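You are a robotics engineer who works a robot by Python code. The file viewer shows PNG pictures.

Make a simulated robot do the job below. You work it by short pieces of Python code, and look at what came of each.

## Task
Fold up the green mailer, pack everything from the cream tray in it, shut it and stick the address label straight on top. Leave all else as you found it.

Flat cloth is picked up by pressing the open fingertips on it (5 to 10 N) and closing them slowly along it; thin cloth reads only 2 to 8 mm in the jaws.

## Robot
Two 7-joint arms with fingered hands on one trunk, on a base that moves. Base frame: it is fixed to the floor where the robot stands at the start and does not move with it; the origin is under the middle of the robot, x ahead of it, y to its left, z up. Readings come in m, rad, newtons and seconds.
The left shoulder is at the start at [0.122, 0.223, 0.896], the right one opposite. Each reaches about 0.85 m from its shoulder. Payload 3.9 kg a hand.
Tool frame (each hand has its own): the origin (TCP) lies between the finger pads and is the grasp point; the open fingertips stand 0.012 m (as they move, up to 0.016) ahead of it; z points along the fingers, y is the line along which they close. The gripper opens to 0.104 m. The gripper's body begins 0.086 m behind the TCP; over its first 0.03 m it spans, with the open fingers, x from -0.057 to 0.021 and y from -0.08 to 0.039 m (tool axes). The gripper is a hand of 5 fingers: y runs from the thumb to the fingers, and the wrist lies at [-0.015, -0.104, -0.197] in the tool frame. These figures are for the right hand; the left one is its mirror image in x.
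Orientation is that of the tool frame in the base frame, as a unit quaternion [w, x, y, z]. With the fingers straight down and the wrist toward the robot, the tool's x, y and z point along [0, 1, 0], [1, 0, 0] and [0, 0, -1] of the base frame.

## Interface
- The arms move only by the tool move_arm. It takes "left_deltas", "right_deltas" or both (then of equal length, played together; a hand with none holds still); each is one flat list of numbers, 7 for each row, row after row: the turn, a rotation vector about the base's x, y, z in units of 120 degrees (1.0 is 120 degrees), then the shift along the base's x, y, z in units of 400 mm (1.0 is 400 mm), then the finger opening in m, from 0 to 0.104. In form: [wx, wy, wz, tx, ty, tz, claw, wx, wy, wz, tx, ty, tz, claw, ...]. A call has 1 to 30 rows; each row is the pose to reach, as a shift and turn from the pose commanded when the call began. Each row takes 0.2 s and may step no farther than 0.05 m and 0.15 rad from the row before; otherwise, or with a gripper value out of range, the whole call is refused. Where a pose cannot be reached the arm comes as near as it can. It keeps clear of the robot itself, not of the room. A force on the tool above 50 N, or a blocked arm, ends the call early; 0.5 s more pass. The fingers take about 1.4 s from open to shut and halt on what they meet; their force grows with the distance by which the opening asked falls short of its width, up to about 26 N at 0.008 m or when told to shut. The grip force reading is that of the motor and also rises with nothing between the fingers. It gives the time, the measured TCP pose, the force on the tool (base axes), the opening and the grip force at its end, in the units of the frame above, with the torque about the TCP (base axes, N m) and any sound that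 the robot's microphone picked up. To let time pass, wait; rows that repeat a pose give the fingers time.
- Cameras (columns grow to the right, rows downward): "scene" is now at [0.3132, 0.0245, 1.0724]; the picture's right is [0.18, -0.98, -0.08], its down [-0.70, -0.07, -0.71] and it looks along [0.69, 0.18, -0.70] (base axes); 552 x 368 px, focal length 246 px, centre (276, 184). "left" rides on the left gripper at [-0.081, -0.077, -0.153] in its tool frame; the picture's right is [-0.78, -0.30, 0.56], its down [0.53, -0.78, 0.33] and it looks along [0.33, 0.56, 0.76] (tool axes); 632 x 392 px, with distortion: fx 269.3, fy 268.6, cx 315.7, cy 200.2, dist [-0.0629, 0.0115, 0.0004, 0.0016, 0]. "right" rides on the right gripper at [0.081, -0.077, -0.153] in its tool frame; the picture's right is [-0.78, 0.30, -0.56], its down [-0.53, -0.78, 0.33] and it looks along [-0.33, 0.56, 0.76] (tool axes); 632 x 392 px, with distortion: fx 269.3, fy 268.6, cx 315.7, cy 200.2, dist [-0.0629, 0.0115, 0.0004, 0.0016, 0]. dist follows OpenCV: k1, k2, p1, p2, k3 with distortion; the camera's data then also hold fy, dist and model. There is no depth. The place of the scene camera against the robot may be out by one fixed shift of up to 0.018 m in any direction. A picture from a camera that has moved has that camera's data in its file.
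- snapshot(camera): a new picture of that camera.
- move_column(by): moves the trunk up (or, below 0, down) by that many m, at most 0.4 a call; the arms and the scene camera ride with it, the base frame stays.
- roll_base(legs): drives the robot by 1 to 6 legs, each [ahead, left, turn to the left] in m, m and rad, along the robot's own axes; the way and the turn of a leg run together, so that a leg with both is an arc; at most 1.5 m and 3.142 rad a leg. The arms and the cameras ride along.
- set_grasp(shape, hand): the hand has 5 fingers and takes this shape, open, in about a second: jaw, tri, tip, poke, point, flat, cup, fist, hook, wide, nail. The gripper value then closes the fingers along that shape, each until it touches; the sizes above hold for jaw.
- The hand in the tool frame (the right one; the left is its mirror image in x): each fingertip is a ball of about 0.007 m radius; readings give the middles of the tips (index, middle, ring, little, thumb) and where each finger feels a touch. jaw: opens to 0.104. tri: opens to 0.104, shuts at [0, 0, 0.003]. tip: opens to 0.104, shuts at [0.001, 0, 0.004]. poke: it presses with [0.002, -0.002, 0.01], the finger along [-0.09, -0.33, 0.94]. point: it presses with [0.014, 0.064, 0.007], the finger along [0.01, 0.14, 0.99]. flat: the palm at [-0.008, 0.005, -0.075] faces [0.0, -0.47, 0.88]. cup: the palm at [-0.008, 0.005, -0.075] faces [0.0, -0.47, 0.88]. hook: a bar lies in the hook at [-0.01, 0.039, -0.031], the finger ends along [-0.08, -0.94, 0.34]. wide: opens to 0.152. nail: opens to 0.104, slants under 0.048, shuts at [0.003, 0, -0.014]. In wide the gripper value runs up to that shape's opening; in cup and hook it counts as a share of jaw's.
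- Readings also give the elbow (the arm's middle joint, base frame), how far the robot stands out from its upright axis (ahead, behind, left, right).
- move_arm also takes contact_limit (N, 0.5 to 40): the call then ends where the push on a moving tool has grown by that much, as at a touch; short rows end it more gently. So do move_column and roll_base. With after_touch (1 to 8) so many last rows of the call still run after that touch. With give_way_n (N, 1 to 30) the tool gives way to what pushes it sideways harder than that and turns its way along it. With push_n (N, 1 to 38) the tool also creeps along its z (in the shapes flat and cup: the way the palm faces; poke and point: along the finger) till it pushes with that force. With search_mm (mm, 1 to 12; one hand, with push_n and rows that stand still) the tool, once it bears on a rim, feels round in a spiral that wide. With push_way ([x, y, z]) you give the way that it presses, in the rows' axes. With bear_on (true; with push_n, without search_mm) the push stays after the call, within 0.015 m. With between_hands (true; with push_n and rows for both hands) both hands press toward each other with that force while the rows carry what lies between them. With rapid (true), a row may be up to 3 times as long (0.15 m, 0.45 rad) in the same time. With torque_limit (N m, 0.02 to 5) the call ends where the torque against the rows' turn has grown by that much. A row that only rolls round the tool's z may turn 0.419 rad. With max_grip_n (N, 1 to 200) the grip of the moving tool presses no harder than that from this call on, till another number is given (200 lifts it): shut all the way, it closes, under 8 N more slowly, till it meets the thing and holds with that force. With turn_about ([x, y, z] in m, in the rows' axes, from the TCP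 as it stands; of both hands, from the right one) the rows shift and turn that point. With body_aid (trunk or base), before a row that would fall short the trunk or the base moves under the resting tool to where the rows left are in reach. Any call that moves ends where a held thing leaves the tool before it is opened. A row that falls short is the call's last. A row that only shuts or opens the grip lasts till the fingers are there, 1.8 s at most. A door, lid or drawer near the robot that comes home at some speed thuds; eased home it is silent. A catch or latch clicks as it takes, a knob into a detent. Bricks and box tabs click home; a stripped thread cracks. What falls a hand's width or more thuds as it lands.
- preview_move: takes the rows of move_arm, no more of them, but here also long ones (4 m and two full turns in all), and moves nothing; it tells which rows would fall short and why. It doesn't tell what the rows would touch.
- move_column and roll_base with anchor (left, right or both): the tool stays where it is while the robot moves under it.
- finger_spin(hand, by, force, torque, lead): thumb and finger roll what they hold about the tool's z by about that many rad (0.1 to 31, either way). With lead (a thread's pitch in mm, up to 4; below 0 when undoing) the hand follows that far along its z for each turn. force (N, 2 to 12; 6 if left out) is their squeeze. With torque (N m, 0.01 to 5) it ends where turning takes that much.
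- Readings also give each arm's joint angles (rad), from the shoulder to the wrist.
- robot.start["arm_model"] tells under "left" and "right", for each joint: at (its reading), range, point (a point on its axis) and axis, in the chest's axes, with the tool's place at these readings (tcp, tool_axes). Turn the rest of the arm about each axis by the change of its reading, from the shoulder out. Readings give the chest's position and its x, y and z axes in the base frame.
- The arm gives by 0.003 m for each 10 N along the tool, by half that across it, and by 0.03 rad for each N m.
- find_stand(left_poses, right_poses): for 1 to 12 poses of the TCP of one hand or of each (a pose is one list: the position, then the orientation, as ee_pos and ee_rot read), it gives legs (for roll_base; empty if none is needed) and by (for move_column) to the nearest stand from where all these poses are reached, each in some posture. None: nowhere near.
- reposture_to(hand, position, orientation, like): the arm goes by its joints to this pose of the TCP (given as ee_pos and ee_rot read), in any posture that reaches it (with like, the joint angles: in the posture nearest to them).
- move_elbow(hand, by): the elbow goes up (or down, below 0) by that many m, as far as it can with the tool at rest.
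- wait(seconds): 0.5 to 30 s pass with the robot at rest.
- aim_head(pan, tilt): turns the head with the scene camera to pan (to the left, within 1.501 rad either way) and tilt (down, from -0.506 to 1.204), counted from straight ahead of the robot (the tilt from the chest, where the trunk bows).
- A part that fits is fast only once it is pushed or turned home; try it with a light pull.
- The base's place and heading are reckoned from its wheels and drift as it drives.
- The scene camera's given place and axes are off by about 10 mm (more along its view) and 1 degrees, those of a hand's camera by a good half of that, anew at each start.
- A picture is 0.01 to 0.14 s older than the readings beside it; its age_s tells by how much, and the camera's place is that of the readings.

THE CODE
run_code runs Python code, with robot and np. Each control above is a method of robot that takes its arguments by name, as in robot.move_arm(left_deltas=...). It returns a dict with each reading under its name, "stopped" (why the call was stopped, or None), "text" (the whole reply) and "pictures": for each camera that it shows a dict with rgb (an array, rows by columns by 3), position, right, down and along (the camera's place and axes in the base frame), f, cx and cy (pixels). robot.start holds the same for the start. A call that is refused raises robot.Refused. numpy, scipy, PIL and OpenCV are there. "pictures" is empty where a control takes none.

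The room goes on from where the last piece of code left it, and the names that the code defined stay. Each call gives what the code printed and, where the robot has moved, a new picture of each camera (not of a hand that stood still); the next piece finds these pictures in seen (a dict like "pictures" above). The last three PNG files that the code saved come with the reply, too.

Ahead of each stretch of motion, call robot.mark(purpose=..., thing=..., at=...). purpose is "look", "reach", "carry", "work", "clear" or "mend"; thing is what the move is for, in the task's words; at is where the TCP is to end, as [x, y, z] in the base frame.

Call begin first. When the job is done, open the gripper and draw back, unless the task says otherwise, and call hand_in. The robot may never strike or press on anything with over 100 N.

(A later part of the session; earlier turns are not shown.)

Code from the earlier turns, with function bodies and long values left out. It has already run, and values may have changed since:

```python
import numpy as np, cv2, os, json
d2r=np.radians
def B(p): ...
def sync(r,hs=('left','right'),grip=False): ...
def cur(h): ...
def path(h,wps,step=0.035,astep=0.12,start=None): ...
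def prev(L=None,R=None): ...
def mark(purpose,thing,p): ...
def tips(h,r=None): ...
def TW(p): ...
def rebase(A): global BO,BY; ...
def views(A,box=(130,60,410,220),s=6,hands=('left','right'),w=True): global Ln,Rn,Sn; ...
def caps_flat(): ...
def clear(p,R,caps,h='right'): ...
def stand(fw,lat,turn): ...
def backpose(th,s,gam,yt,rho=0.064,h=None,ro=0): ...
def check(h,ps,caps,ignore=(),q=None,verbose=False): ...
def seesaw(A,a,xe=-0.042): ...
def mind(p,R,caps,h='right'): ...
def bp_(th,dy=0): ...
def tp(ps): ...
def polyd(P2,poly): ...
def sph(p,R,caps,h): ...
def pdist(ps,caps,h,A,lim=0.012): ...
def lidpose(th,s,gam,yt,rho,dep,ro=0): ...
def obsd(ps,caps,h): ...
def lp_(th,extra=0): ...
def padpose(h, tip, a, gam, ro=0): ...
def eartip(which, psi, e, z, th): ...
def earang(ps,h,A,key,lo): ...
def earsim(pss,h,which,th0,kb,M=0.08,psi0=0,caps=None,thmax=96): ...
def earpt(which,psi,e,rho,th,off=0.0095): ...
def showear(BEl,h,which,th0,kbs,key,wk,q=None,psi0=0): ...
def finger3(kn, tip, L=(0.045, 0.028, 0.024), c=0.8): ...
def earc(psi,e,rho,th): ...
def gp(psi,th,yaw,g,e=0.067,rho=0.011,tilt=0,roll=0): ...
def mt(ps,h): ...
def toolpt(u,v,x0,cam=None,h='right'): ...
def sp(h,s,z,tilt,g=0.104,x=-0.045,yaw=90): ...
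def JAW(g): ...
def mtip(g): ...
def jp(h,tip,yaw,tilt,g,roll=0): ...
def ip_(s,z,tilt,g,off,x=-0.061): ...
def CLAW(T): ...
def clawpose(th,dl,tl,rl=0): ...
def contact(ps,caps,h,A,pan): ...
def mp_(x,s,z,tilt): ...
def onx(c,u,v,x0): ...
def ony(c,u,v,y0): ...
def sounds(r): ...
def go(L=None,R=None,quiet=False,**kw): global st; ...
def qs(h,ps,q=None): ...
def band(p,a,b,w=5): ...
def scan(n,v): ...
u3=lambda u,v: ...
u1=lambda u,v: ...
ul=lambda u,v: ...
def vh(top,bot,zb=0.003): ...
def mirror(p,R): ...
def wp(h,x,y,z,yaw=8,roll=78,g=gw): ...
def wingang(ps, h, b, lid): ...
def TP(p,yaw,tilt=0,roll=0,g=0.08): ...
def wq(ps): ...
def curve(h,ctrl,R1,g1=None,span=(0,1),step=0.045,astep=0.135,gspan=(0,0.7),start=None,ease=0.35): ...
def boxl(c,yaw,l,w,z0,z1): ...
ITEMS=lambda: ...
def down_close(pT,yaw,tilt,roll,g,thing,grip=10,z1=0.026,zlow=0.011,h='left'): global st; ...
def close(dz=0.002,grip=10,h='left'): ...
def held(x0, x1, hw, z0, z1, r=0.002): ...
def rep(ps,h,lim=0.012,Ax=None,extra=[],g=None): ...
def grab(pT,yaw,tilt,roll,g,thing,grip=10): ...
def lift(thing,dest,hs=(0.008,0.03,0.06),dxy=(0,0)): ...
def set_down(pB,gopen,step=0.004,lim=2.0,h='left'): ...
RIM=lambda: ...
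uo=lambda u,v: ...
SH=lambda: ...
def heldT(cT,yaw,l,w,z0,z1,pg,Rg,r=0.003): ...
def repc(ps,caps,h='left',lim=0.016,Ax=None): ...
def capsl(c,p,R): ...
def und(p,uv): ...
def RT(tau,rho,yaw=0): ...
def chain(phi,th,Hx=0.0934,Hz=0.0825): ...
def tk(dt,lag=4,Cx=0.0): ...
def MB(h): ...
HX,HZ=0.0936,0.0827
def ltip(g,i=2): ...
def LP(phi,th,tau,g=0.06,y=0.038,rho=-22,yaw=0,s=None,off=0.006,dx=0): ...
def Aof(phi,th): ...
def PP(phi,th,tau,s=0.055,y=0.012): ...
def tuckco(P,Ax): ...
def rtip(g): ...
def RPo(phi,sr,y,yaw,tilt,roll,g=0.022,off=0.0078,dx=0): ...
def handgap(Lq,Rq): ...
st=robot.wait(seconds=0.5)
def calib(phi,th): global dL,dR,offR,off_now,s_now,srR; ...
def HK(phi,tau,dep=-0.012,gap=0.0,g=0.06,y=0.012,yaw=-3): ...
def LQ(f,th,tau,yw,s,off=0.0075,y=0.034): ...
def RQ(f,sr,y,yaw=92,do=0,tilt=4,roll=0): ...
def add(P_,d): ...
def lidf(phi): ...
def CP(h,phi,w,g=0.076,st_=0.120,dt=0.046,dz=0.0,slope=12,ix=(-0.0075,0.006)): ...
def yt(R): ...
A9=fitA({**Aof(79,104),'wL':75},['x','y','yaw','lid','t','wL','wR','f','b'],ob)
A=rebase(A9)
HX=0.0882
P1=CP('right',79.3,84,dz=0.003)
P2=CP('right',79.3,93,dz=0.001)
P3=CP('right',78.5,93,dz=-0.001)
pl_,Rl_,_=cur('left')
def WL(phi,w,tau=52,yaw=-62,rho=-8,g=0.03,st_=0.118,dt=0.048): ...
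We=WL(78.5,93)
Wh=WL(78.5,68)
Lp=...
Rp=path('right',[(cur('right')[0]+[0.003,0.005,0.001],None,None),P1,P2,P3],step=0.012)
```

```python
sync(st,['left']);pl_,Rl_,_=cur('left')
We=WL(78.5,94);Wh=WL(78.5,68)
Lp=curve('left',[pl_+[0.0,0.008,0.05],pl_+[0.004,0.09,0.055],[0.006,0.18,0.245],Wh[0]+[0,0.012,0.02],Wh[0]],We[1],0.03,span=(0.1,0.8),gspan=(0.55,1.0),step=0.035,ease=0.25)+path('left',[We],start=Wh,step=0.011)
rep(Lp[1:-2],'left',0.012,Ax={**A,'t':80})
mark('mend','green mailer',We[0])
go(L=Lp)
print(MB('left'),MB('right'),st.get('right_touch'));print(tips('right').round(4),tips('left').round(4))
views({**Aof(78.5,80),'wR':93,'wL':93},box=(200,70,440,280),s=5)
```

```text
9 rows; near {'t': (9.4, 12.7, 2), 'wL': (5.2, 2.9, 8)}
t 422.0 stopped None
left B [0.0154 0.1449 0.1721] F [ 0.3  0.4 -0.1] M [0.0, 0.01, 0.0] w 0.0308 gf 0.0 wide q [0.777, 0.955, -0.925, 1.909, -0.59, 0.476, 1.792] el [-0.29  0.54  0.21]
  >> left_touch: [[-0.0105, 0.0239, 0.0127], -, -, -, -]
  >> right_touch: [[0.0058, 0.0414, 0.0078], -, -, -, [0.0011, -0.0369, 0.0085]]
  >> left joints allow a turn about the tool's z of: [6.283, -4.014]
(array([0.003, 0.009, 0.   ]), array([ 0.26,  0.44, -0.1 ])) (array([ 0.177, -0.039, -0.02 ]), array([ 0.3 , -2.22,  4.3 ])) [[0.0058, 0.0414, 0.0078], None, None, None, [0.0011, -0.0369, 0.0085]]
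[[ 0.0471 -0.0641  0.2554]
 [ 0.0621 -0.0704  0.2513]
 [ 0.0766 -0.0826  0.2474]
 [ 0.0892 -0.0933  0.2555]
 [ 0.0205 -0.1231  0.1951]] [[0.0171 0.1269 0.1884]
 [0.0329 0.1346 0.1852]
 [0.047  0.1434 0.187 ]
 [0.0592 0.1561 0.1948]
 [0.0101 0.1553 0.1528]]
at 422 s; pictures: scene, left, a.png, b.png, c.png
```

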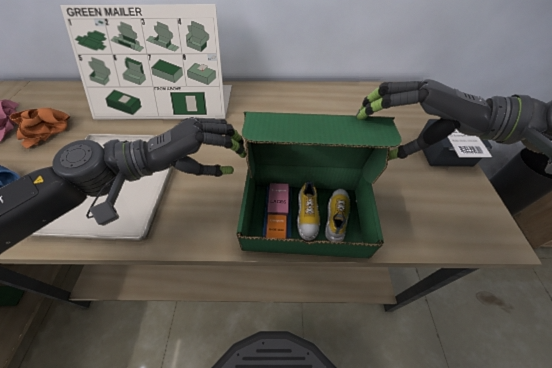

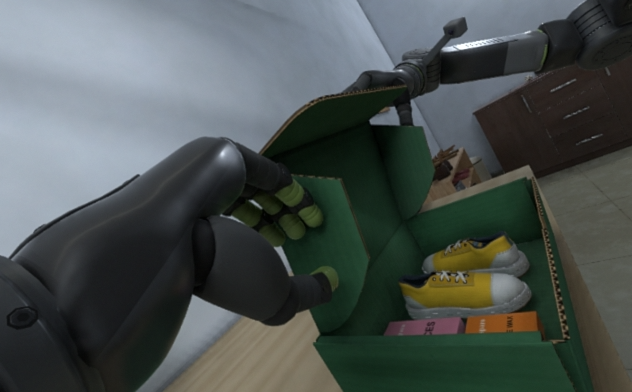

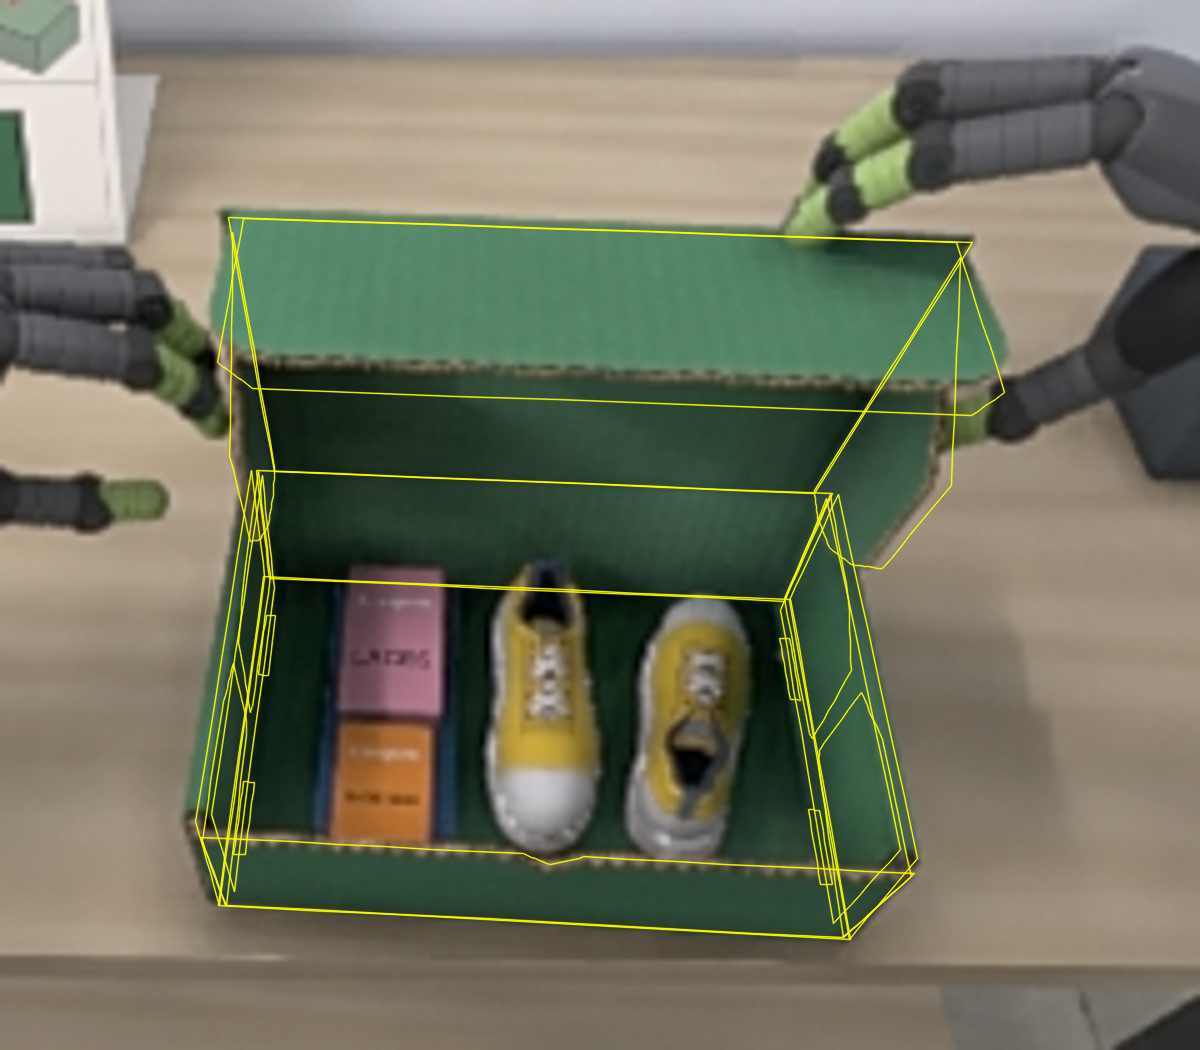

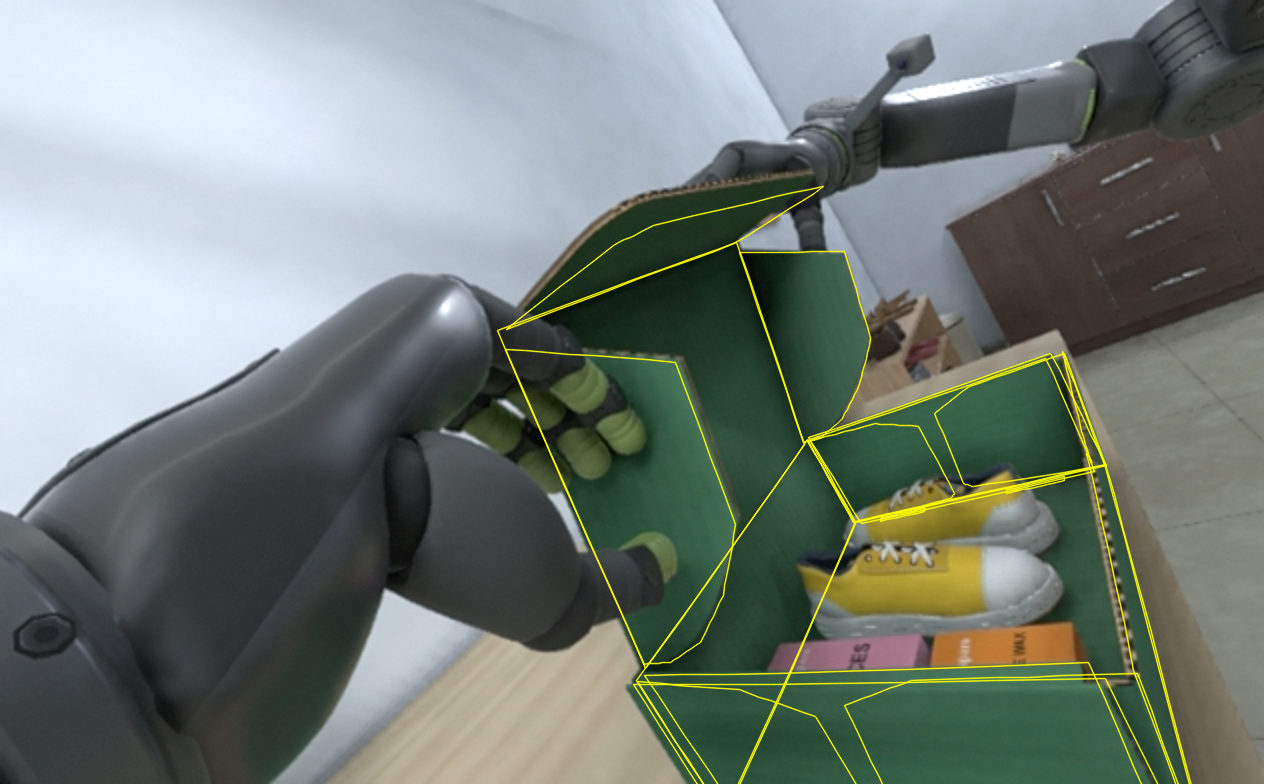

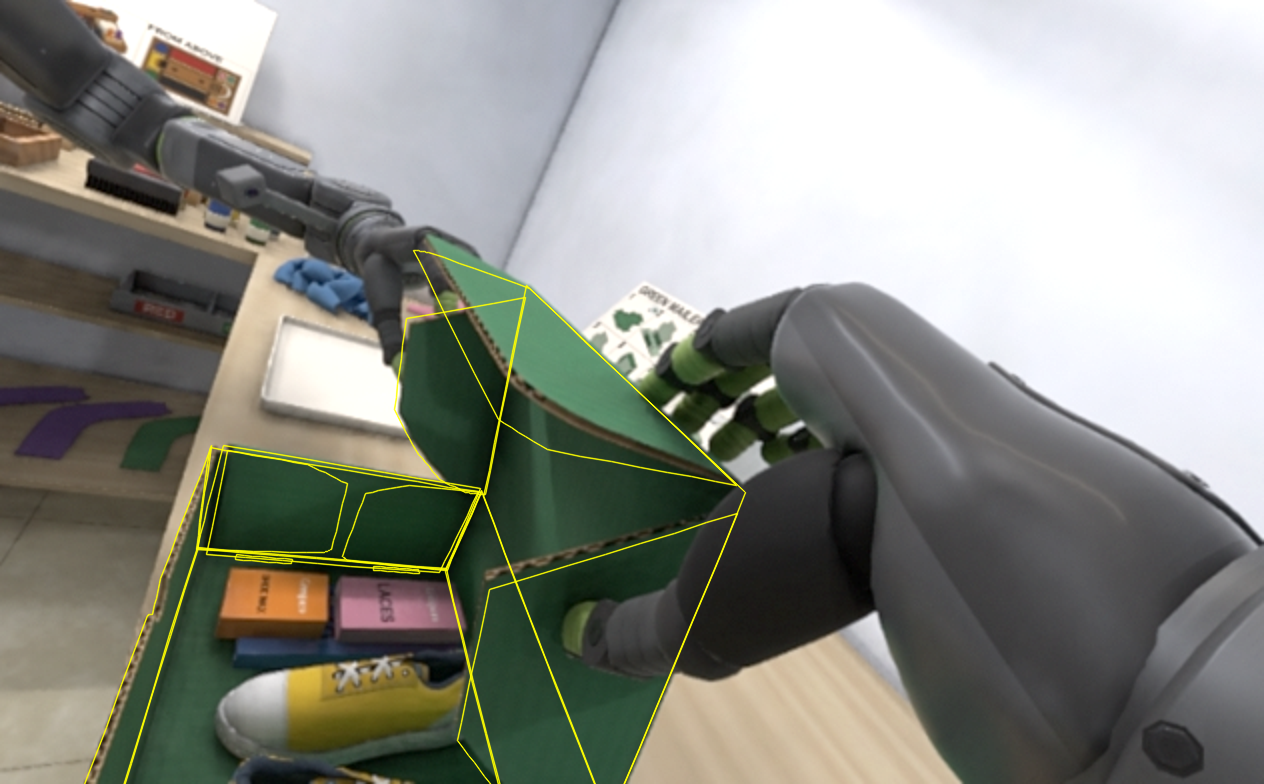

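```python
fs=[76.5,74,71.5,69,66,63]
Rs=[CP('right',f,92,dz=-0.0025) for f in fs];Ls=[WL(f,93) for f in fs]
mark('work','green mailer',Rs[-1][0])
go(L=Ls,R=Rs)
print(MB('left'),MB('right'));print(tips('right').round(4),tips('left').round(4))
views({**Aof(63,68),'wR':93,'wL':93},box=(200,70,440,280),s=5)
```

```text
!! off right 0.0052 0.007
t 423.7 stopped None
left B [-0.01    0.1454  0.147 ] F [-0.4  0.4 -0.3] M [0.0, 0.0, -0.01] w 0.0305 gf 0.1 wide q [0.654, 0.979, -0.887, 1.965, -0.569, 0.457, 1.702] el [-0.31  0.55  0.19]
right B [ 0.0007 -0.0979  0.2077] F [ 0.5 -0.8  5.1] M [0.12, -0.01, 0.03] w 0.0779 gf 4.7 wide q [0.506, 0.857, -0.244, 1.74, 2.32, -1.216, -0.969] el [-0.26 -0.41  0.16]
  >> left_touch: [[-0.0096, 0.0229, 0.0123], -, -, -, -]
  >> right_touch: [[0.0057, 0.0424, 0.007], -, -, -, [-0.0002, -0.0375, 0.0094]]
  >> left joints allow a turn about the tool's z of: [6.283, -2.967]
  >> right joints allow a turn about the tool's z of: [3.665, -2.269]
(array([ 0.  ,  0.  , -0.01]), array([-0.38,  0.45, -0.3 ])) (array([ 0.11 , -0.048,  0.03 ]), array([ 0.47, -0.79,  5.1 ]))
[[ 0.0027 -0.0643  0.2405]
 [ 0.0188 -0.0661  0.2362]
 [ 0.036  -0.0739  0.2317]
 [ 0.0508 -0.0817  0.2391]
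 [-0.0077 -0.1219  0.1743]] [[-0.0083  0.1282  0.1628]
 [ 0.0075  0.1351  0.1602]
 [ 0.0215  0.144   0.1619]
 [ 0.0337  0.1567  0.1698]
 [-0.0153  0.1558  0.1276]]
at 424 s; pictures: scene, right, left, a.png, b.png, c.png
```

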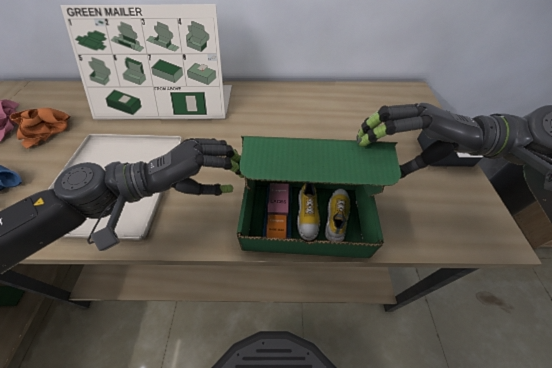

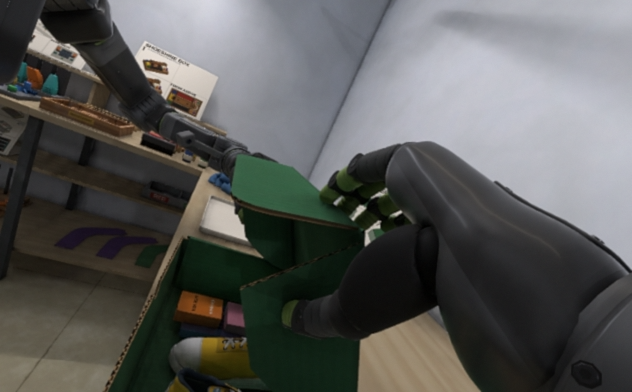

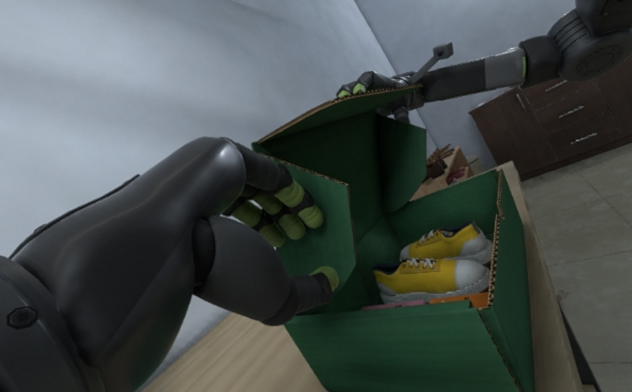

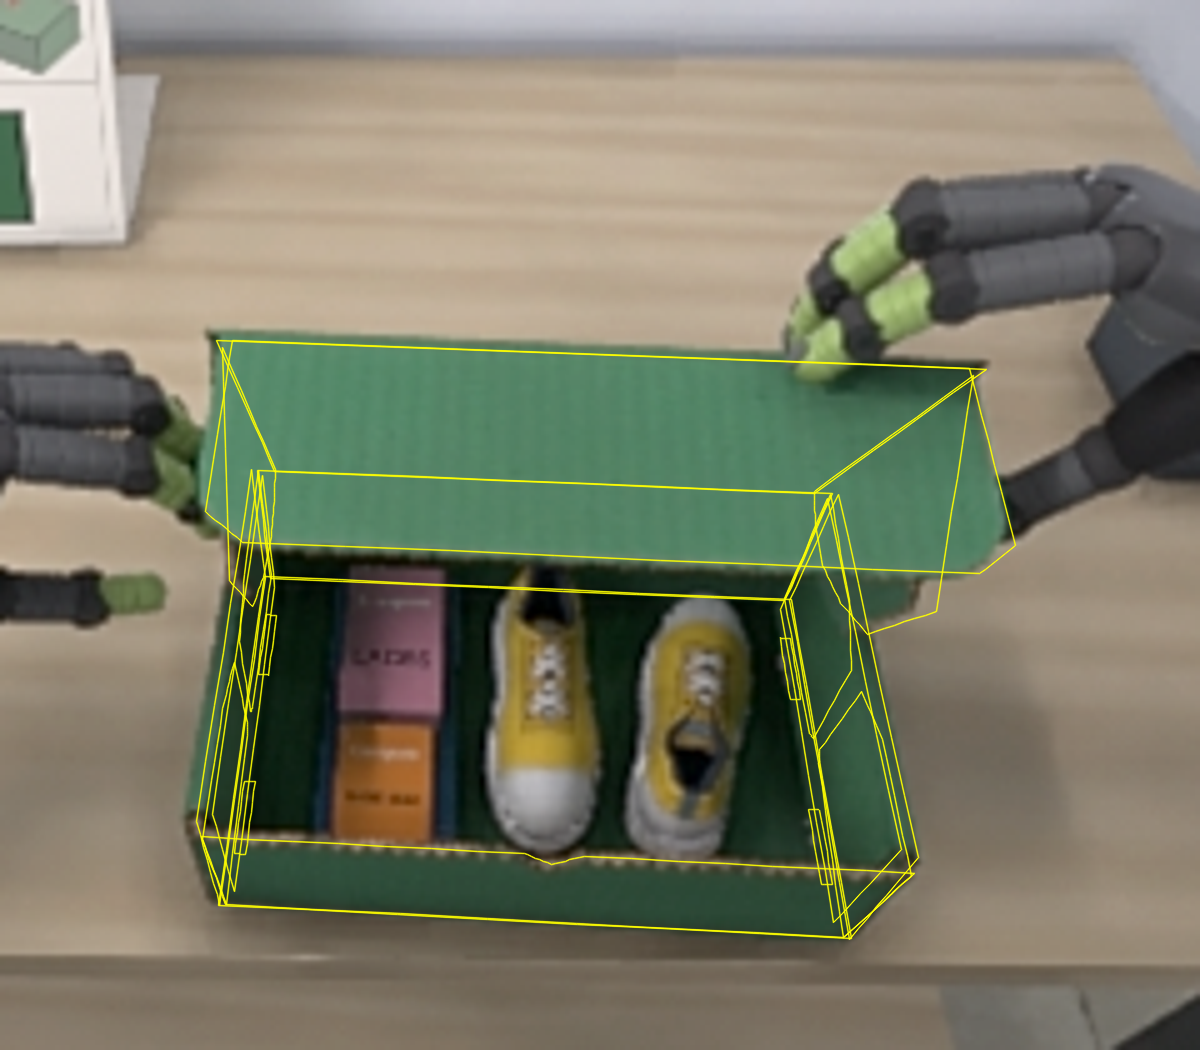

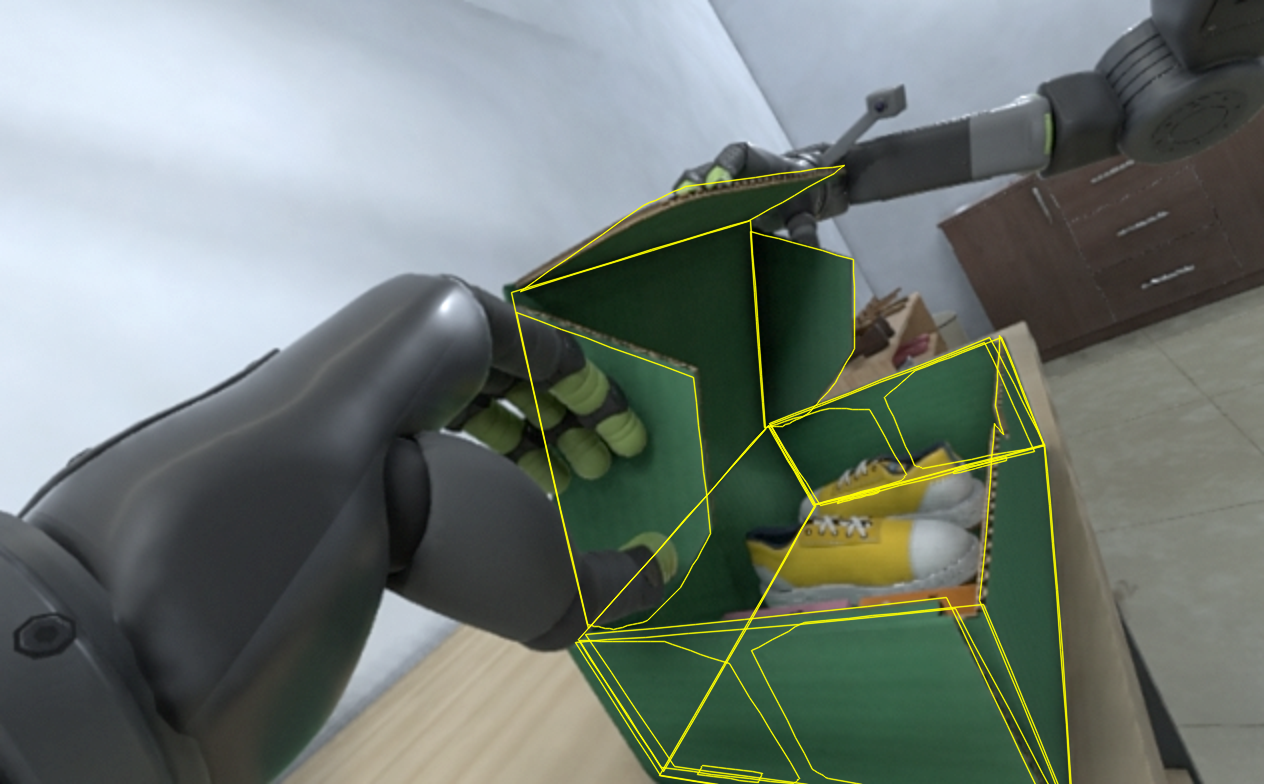

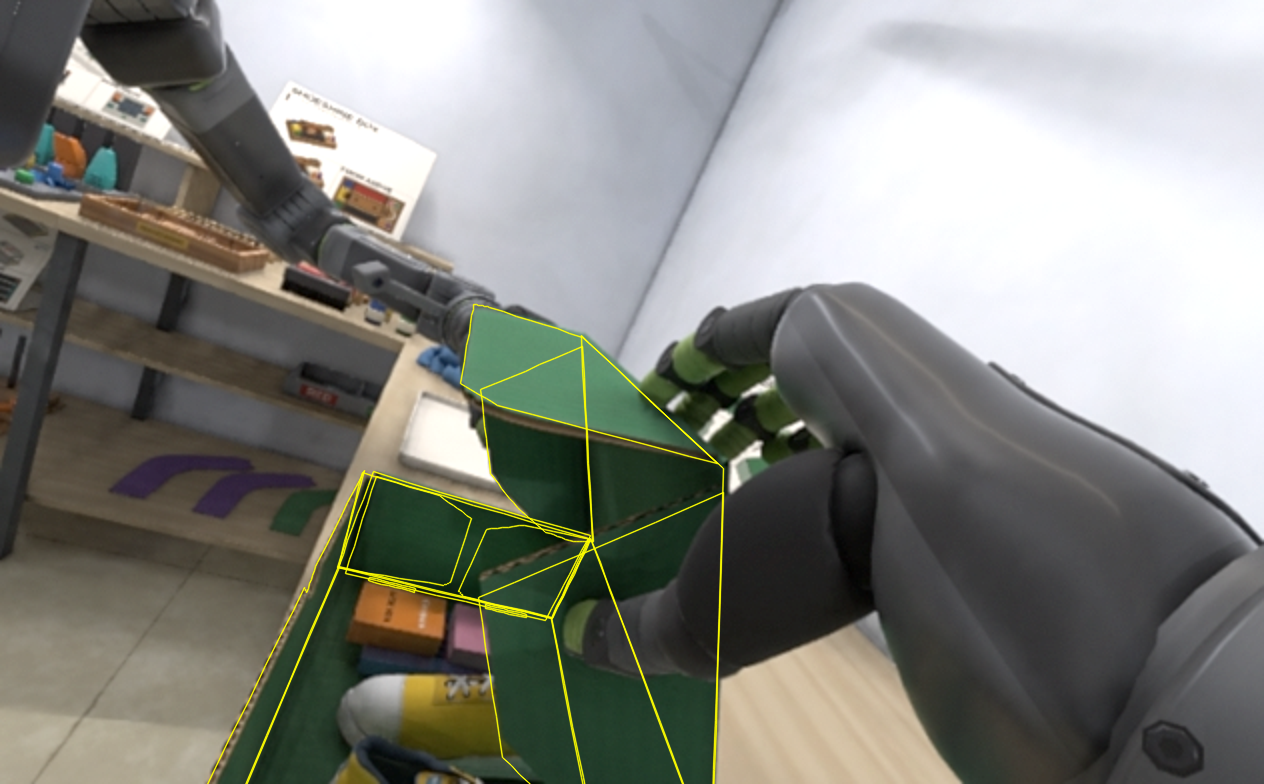

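```python
fs=[59.5,55.5,51.5,47.5,44]
Rs=[CP('right',f,w,dz=-0.0025) for f,w in zip(fs,(90,88,87,87,87))];Ls=[WL(f,92) for f in fs]
mark('work','green mailer',Rs[-1][0])
go(L=Ls,R=Rs)
print(MB('left'),MB('right'));print(tips('right').round(4),tips('left').round(4))
views({**Aof(44,68),'wR':92,'wL':92},box=(200,70,440,280),s=5)
```

```text
t 425.4 stopped None
left B [-0.0322  0.1453  0.1112] F [0.  0.7 0.1] M [0.0, 0.0, -0.02] w 0.031 gf 0.0 wide q [0.511, 0.972, -0.841, 1.972, -0.543, 0.468, 1.574] el [-0.33  0.54  0.18]
right B [-0.0327 -0.1032  0.1713] F [-0.2  0.1  2.5] M [0.05, 0.04, -0.01] w 0.0774 gf 5.0 wide q [0.628, 0.737, -0.374, 1.504, 2.402, -1.632, -1.124] el [-0.22 -0.37  0.15]
  >> left_touch: [[-0.0098, 0.0217, 0.0116], -, -, -, -]
  >> right_touch: [[0.0044, 0.0411, 0.0054], [-0.0083, 0.0458, 0.0116], -, -, [-0.0026, -0.0364, 0.0089]]
  >> left joints allow a turn about the tool's z of: [4.712, -2.967]
  >> right joints allow a turn about the tool's z of: [4.538, -1.571]
(array([ 0.  ,  0.  , -0.02]), array([0.04, 0.73, 0.1 ])) (array([ 0.06 ,  0.022, -0.01 ]), array([-0.19,  0.06,  2.5 ]))
[[-0.0435 -0.0739  0.204 ]
 [-0.0266 -0.0675  0.2014]
 [-0.0087 -0.0684  0.196 ]
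 [ 0.0081 -0.0703  0.2031]
 [-0.032  -0.1267  0.138 ]] [[-0.0316  0.1289  0.1264]
 [-0.0147  0.135   0.1243]
 [-0.0006  0.1439  0.1261]
 [ 0.0116  0.1566  0.1339]
 [-0.0375  0.1557  0.0919]]
at 425 s; pictures: scene, right, left, a.png, b.png, c.png
```

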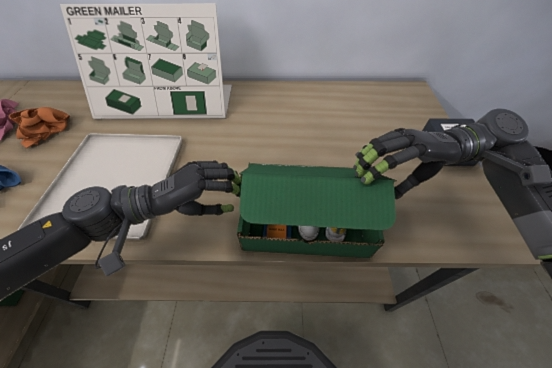

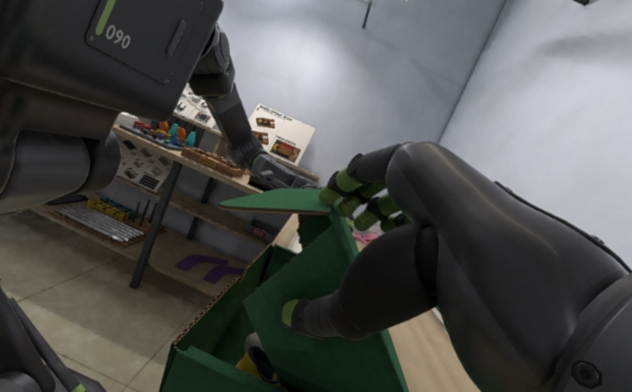

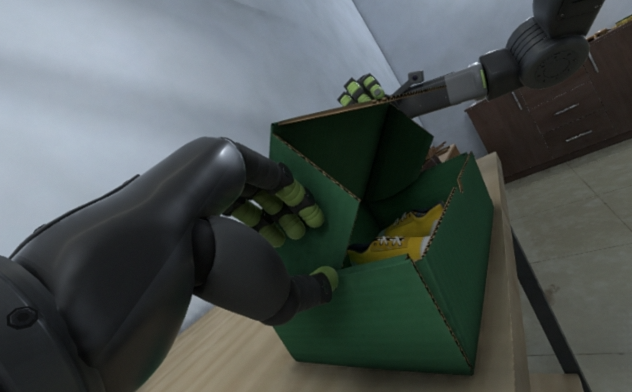

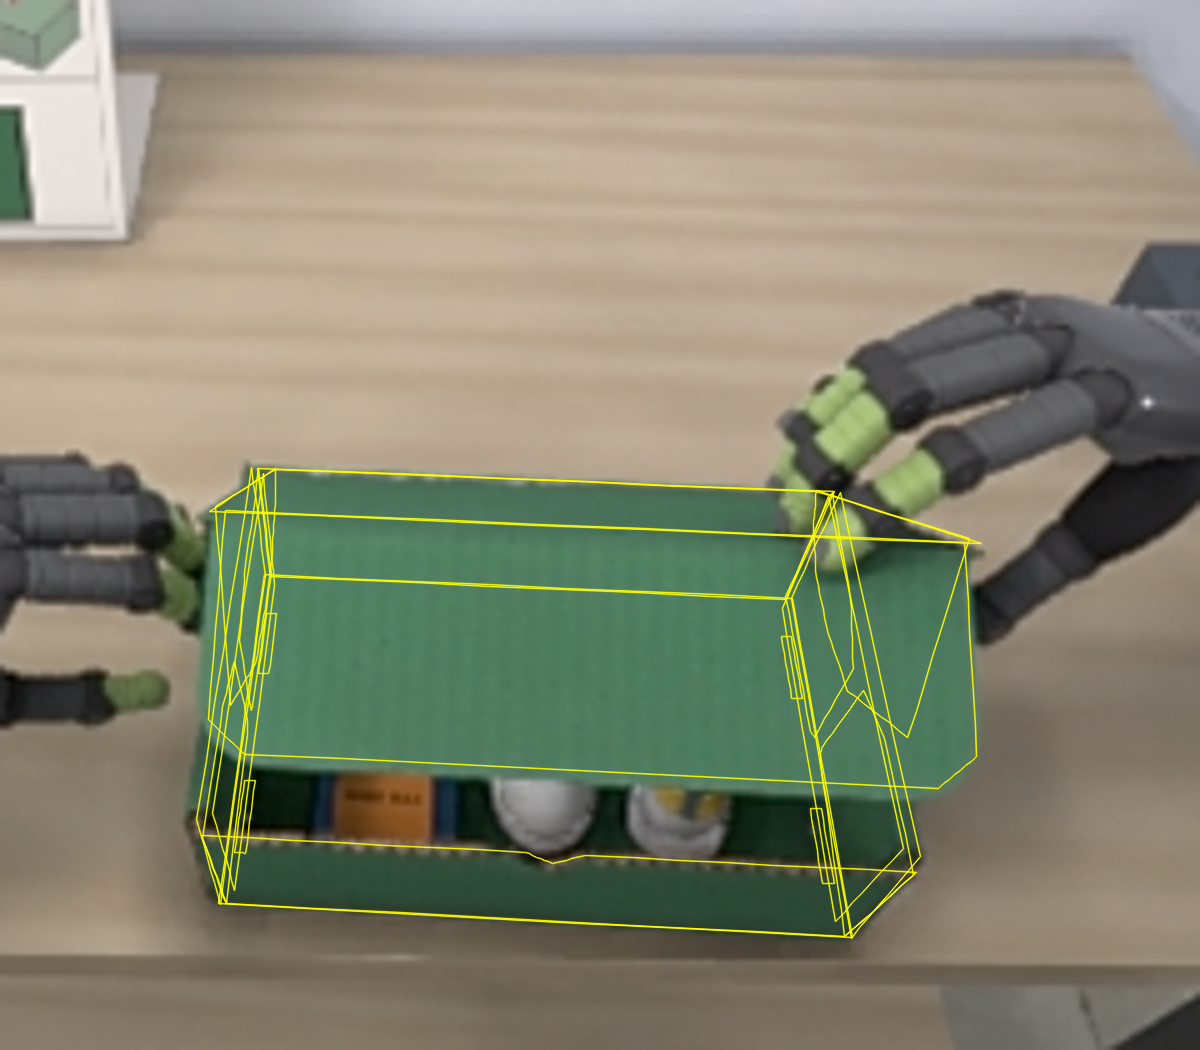

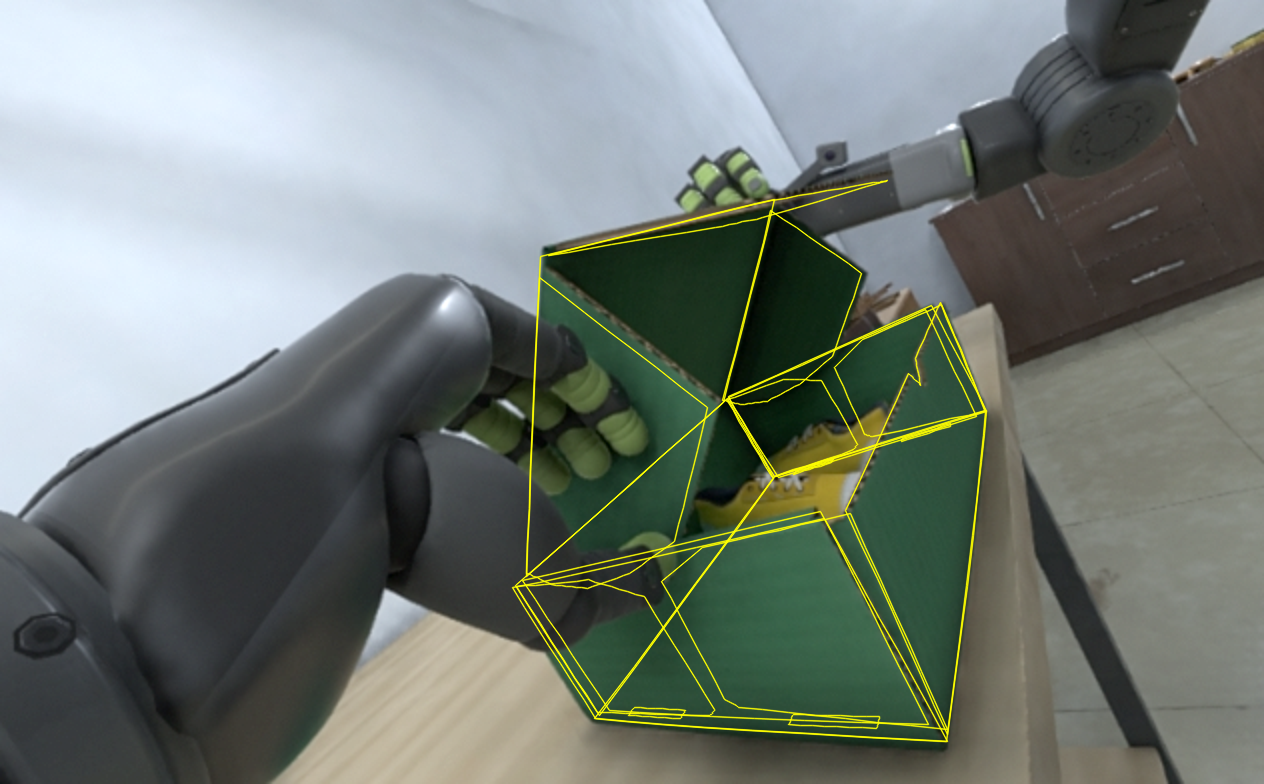

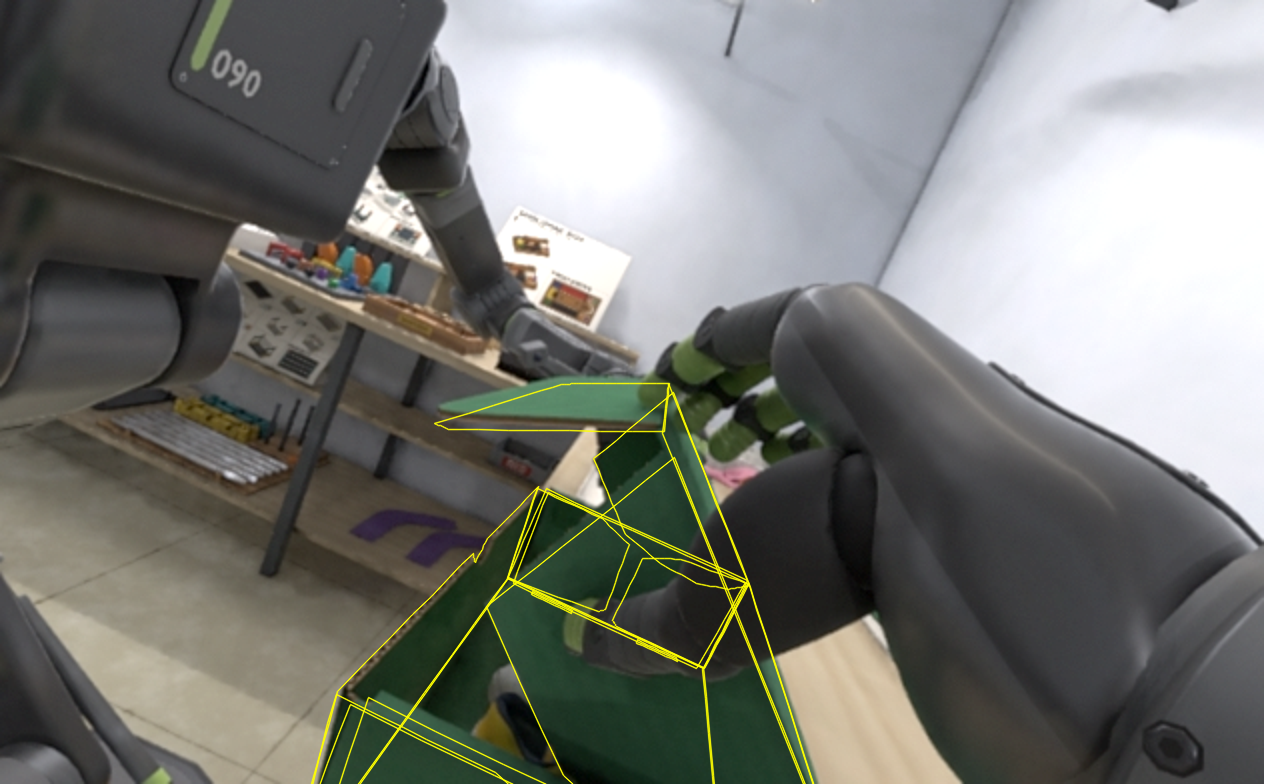

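```python
A={**Aof(44,68),'wL':88,'wR':90}
print('shoulder',B(TW([-0.52,0.28,0.35])))
def LT(phi,th,tau,rho,yaw,s,y,g=0.03,gap=-0.0007):
    C,t,n=chain(phi,th,HX,HZ);R=RT(tau,rho,yaw)
    S_,r,k=sph(np.zeros(3),R,JAW(g)[:12],'left');d=S_@n-r;i=d.argmin()
    p=C+s*t+(0.0008+gap+r[i])*n+[0,y,0]-S_[i]
    return (p,R,g),k[i]
for tau,rho,yaw in ((52,-8,-62),(52,-8,-50),(45,0,-55),(60,0,-55),(45,10,-60),(60,-8,-40),(65,0,-45)):
    print(tau,rho,yaw)
    for phi,th in ((44,68),(38,100),(24,100),(17,95)):
        P_,k=LT(phi,th,tau,rho,yaw,0.045,0.0);w=P_[0]+P_[1]@[0.015,-0.104,-0.197]
        print('  ',phi,k,P_[0].round(3),w.round(2),round(np.linalg.norm(w-B(TW([-0.52,0.28,0.35]))),3),pdist(P_,JAW(0.03),'left',Aof(phi,th),0.012),obsd(P_,JAW(0.03),'left'))
```

```text
shoulder [-0.4126  0.2792  0.35  ]
52 -8 -62
   44 8.9 [-0.109  0.002  0.173] [-0.17  0.21  0.21] 0.285 {'t': (-1.3, 8.9, '-')} {}
   38 11.9 [-0.115 -0.013  0.127] [-0.18  0.2   0.16] 0.31 {'t': (-1.3, 11.9, '-')} {}
   24 11.9 [-0.127 -0.013  0.086] [-0.19  0.2   0.12] 0.328 {'f': (10.8, 8.9, '+'), 't': (-1.3, 11.9, '-')} {}
   17 11.9 [-0.132 -0.013  0.066] [-0.2  0.2  0.1] 0.338 {'f': (-1.1, 8.9, '-'), 't': (-1.3, 11.9, '-')} {}
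52 -8 -50
   44 8.9 [-0.109 -0.004  0.173] [-0.22  0.19  0.21] 0.258 {'t': (-1.3, 8.9, '-')} {}
   38 11.9 [-0.111 -0.022  0.127] [-0.22  0.17  0.16] 0.29 {'t': (-1.3, 11.9, '-')} {}
   24 11.9 [-0.123 -0.022  0.086] [-0.23  0.17  0.12] 0.311 {'f': (11.0, 8.9, '+'), 't': (-1.3, 11.9, '-')} {}
   17 11.9 [-0.129 -0.022  0.066] [-0.24  0.17  0.1 ] 0.323 {'f': (-4.6, 8.9, '-'), 't': (-1.3, 11.9, '-')} {}
45 0 -55
   44 8.9 [-0.109 -0.002  0.172] [-0.22  0.18  0.24] 0.245 {'t': (-1.3, 8.9, '-')} {}
   38 11.9 [-0.111 -0.019  0.124] [-0.22  0.16  0.19] 0.275 {'t': (-1.3, 11.9, '-')} {}
   24 11.9 [-0.123 -0.019  0.083] [-0.23  0.16  0.15] 0.294 {'f': (7.8, 5.9, '-'), 't': (-1.3, 11.9, '-')} {}
   17 11.9 [-0.128 -0.019  0.063] [-0.24  0.16  0.13] 0.304 {'f': (-4.7, 8.9, '-'), 't': (-1.3, 11.9, '-')} {}
60 0 -55
   44 8.9 [-0.106 -0.006  0.168] [-0.22  0.18  0.18] 0.274 {'t': (-1.3, 8.9, '-')} {}
   38 11.9 [-0.107 -0.025  0.123] [-0.22  0.17  0.13] 0.311 {'t': (-1.3, 11.9, '-')} {}
   24 11.9 [-0.119 -0.025  0.082] [-0.23  0.17  0.09] 0.335 {'f': (9.8, 5.9, '-'), 't': (-1.3, 11.9, '-')} {}
   17 11.9 [-0.124 -0.025  0.062] [-0.24  0.17  0.07] 0.347 {'f': (-6.3, 8.9, '-'), 't': (-1.3, 11.9, '-')} {}
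45 10 -60
   44 5.9 [-0.096  0.009  0.174] [-0.22  0.18  0.24] 0.243 {'t': (-1.3, 5.9, '-')} {}
   38 8.9 [-0.102 -0.002  0.131] [-0.23  0.17  0.2 ] 0.265 {'t': (-1.3, 8.9, '-')} {}
   24 11.9 [-0.119 -0.018  0.078] [-0.24  0.16  0.14] 0.295 {'f': (3.3, 5.9, '-'), 't': (-1.3, 11.9, '-')} {}
   17 11.9 [-0.125 -0.018  0.058] [-0.25  0.16  0.12] 0.306 {'f': (-6.3, 8.9, '-'), 't': (-1.3, 11.9, '-')} {}
60 -8 -40
   44 8.9 [-0.106 -0.011  0.17 ] [-0.25  0.16  0.18] 0.267 {'t': (-1.3, 8.9, '-')} {}
   38 8.9 [-0.101 -0.011  0.132] [-0.24  0.16  0.14] 0.296 {'t': (-1.3, 8.9, '-')} {}
   24 11.9 [-0.116 -0.031  0.085] [-0.26  0.14  0.09] 0.331 {'f': (10.8, 5.9, '-'), 't': (-1.3, 11.9, '-')} {}
   17 11.9 [-0.122 -0.031  0.065] [-0.26  0.14  0.07] 0.344 {'f': (-6.9, 8.9, '+'), 't': (-1.3, 11.9, '-')} {}
65 0 -45
   44 8.9 [-0.104 -0.013  0.167] [-0.25  0.16  0.16] 0.281 {'t': (-1.3, 8.9, '-')} {}
   38 8.9 [-0.099 -0.013  0.13 ] [-0.25  0.16  0.12] 0.311 {'t': (-1.3, 8.9, '-')} {}
   24 11.9 [-0.112 -0.032  0.082] [-0.26  0.14  0.07] 0.349 {'f': (9.5, 5.9, '+'), 't': (-1.3, 11.9, '-')} {}
   17 11.9 [-0.118 -0.032  0.062] [-0.26  0.14  0.05] 0.363 {'f': (-5.5, 8.9, '+'), 't': (-1.3, 11.9, '-')} {}
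at 425 s; pictures: none, as the robot has not moved
```

```python
SH=B(TW([-0.52,0.28,0.35]))
def fingd(P_,phi,th,g=0.03):
    C,t,n=chain(phi,th,HX,HZ);o=[]
    for i in range(4):
        tp=P_[0]+P_[1]@ltip(g,i);o.append((round((tp-C)@t*1000),round(((tp-C)@n-0.0078)*1000)))
    return o
for tau,rho,yaw in ((55,-22,-35),(60,-22,-30),(60,-22,-42),(55,-30,-35),(55,-18,-50),(65,-25,-25)):
    print(tau,rho,yaw)
    for phi,th in ((44,68),(36,100),(24,100),(17,95)):
        P_,k=LT(phi,th,tau,rho,yaw,0.045,0.015);w=P_[0]+P_[1]@[0.015,-0.104,-0.197]
        print('  ',phi,k,P_[0].round(3),w.round(2),round(np.linalg.norm(w-SH),3),fingd(P_,phi,th),{a:b for a,b in pdist(P_,JAW(0.03),'left',Aof(phi,th),0.015).items() if a!='t'},obsd(P_,JAW(0.03),'left'))
```

```text
55 -22 -35
   44 8.9 [-0.11   0.007  0.175] [-0.23  0.2   0.19] 0.258 [(66, 13), (56, 5), (45, -1), (37, 1)] {} {}
   36 11.9 [-0.113 -0.012  0.127] [-0.23  0.18  0.14] 0.294 [(59, 27), (57, 14), (52, 3), (45, -1)] {} {}
   24 11.9 [-0.123 -0.012  0.092] [-0.24  0.18  0.11] 0.314 [(53, 30), (53, 16), (51, 4), (45, -1)] {} {}
   17 11.9 [-0.128 -0.012  0.072] [-0.25  0.18  0.09] 0.327 [(52, 30), (53, 16), (51, 4), (45, -1)] {'f': (-1.2, 8.9, '-')} {}
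60 -22 -30
   44 8.9 [-0.108  0.003  0.174] [-0.24  0.18  0.17] 0.265 [(65, 12), (55, 4), (45, -1), (39, 1)] {} {}
   36 11.9 [-0.109 -0.017  0.126] [-0.24  0.16  0.12] 0.306 [(58, 24), (55, 11), (51, 1), (45, -1)] {} {}
   24 11.9 [-0.119 -0.017  0.091] [-0.25  0.16  0.09] 0.328 [(52, 26), (52, 13), (50, 2), (45, -1)] {} {}
   17 11.9 [-0.124 -0.017  0.071] [-0.26  0.16  0.07] 0.341 [(51, 26), (52, 13), (50, 3), (45, -1)] {'f': (-1.8, 8.9, '-')} {}
60 -22 -42
   44 8.9 [-0.11   0.01   0.174] [-0.2   0.21  0.17] 0.283 [(69, 14), (57, 5), (45, -1), (36, 0)] {} {}
   36 11.9 [-0.115 -0.009  0.126] [-0.21  0.19  0.12] 0.316 [(61, 31), (58, 17), (52, 5), (45, -1)] {} {}
   24 11.9 [-0.124 -0.009  0.091] [-0.22  0.19  0.09] 0.336 [(54, 34), (54, 19), (51, 6), (45, -1)] {} {}
   17 11.9 [-0.13  -0.009  0.071] [-0.22  0.19  0.07] 0.349 [(53, 35), (53, 20), (51, 7), (45, -1)] {'f': (-0.2, 11.9, '+')} {}
55 -30 -35
   44 11.9 [-0.12  -0.009  0.174] [-0.21  0.19  0.18] 0.274 [(76, 17), (65, 7), (54, 0), (45, -1)] {} {}
   36 11.9 [-0.117 -0.009  0.131] [-0.21  0.19  0.14] 0.304 [(57, 33), (56, 18), (52, 6), (45, -1)] {} {}
   24 11.9 [-0.126 -0.009  0.095] [-0.22  0.19  0.1 ] 0.324 [(50, 35), (51, 20), (50, 7), (45, -1)] {} {}
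   17 11.9 [-0.132 -0.009  0.075] [-0.23  0.19  0.08] 0.336 [(49, 35), (51, 20), (50, 7), (45, -1)] {'f': (-0.2, 11.9, '+')} {}
55 -18 -50
   44 8.9 [-0.11   0.014  0.174] [-0.19  0.22  0.19] 0.28 [(70, 14), (58, 5), (45, -1), (34, 0)] {} {}
   36 11.9 [-0.117 -0.004  0.125] [-0.19  0.21  0.14] 0.308 [(64, 33), (60, 18), (54, 6), (45, -1)] {} {}
   24 11.9 [-0.127 -0.004  0.09 ] [-0.2   0.21  0.11] 0.327 [(57, 37), (56, 21), (53, 8), (45, -1)] {'f': (14.9, 8.9, '+')} {}
   17 11.9 [-0.133 -0.004  0.07 ] [-0.21  0.21  0.09] 0.338 [(56, 37), (55, 22), (52, 8), (45, -1)] {'f': (-0.2, 11.9, '+')} {}
65 -25 -25
   44 8.9 [-0.106  0.001  0.172] [-0.25  0.17  0.15] 0.28 [(64, 12), (54, 4), (45, -1), (41, 1)] {} {}
   36 11.9 [-0.107 -0.019  0.126] [-0.25  0.15  0.1 ] 0.322 [(56, 23), (53, 10), (49, 1), (45, -1)] {} {}
   24 11.9 [-0.116 -0.019  0.09 ] [-0.26  0.15  0.07] 0.345 [(51, 24), (51, 12), (49, 2), (45, -1)] {} {}
   17 11.9 [-0.122 -0.019  0.07 ] [-0.26  0.15  0.05] 0.359 [(50, 25), (50, 12), (49, 2), (45, -1)] {'f': (-1.3, 8.9, '+')} {}
at 425 s; pictures: none, as the robot has not moved
```

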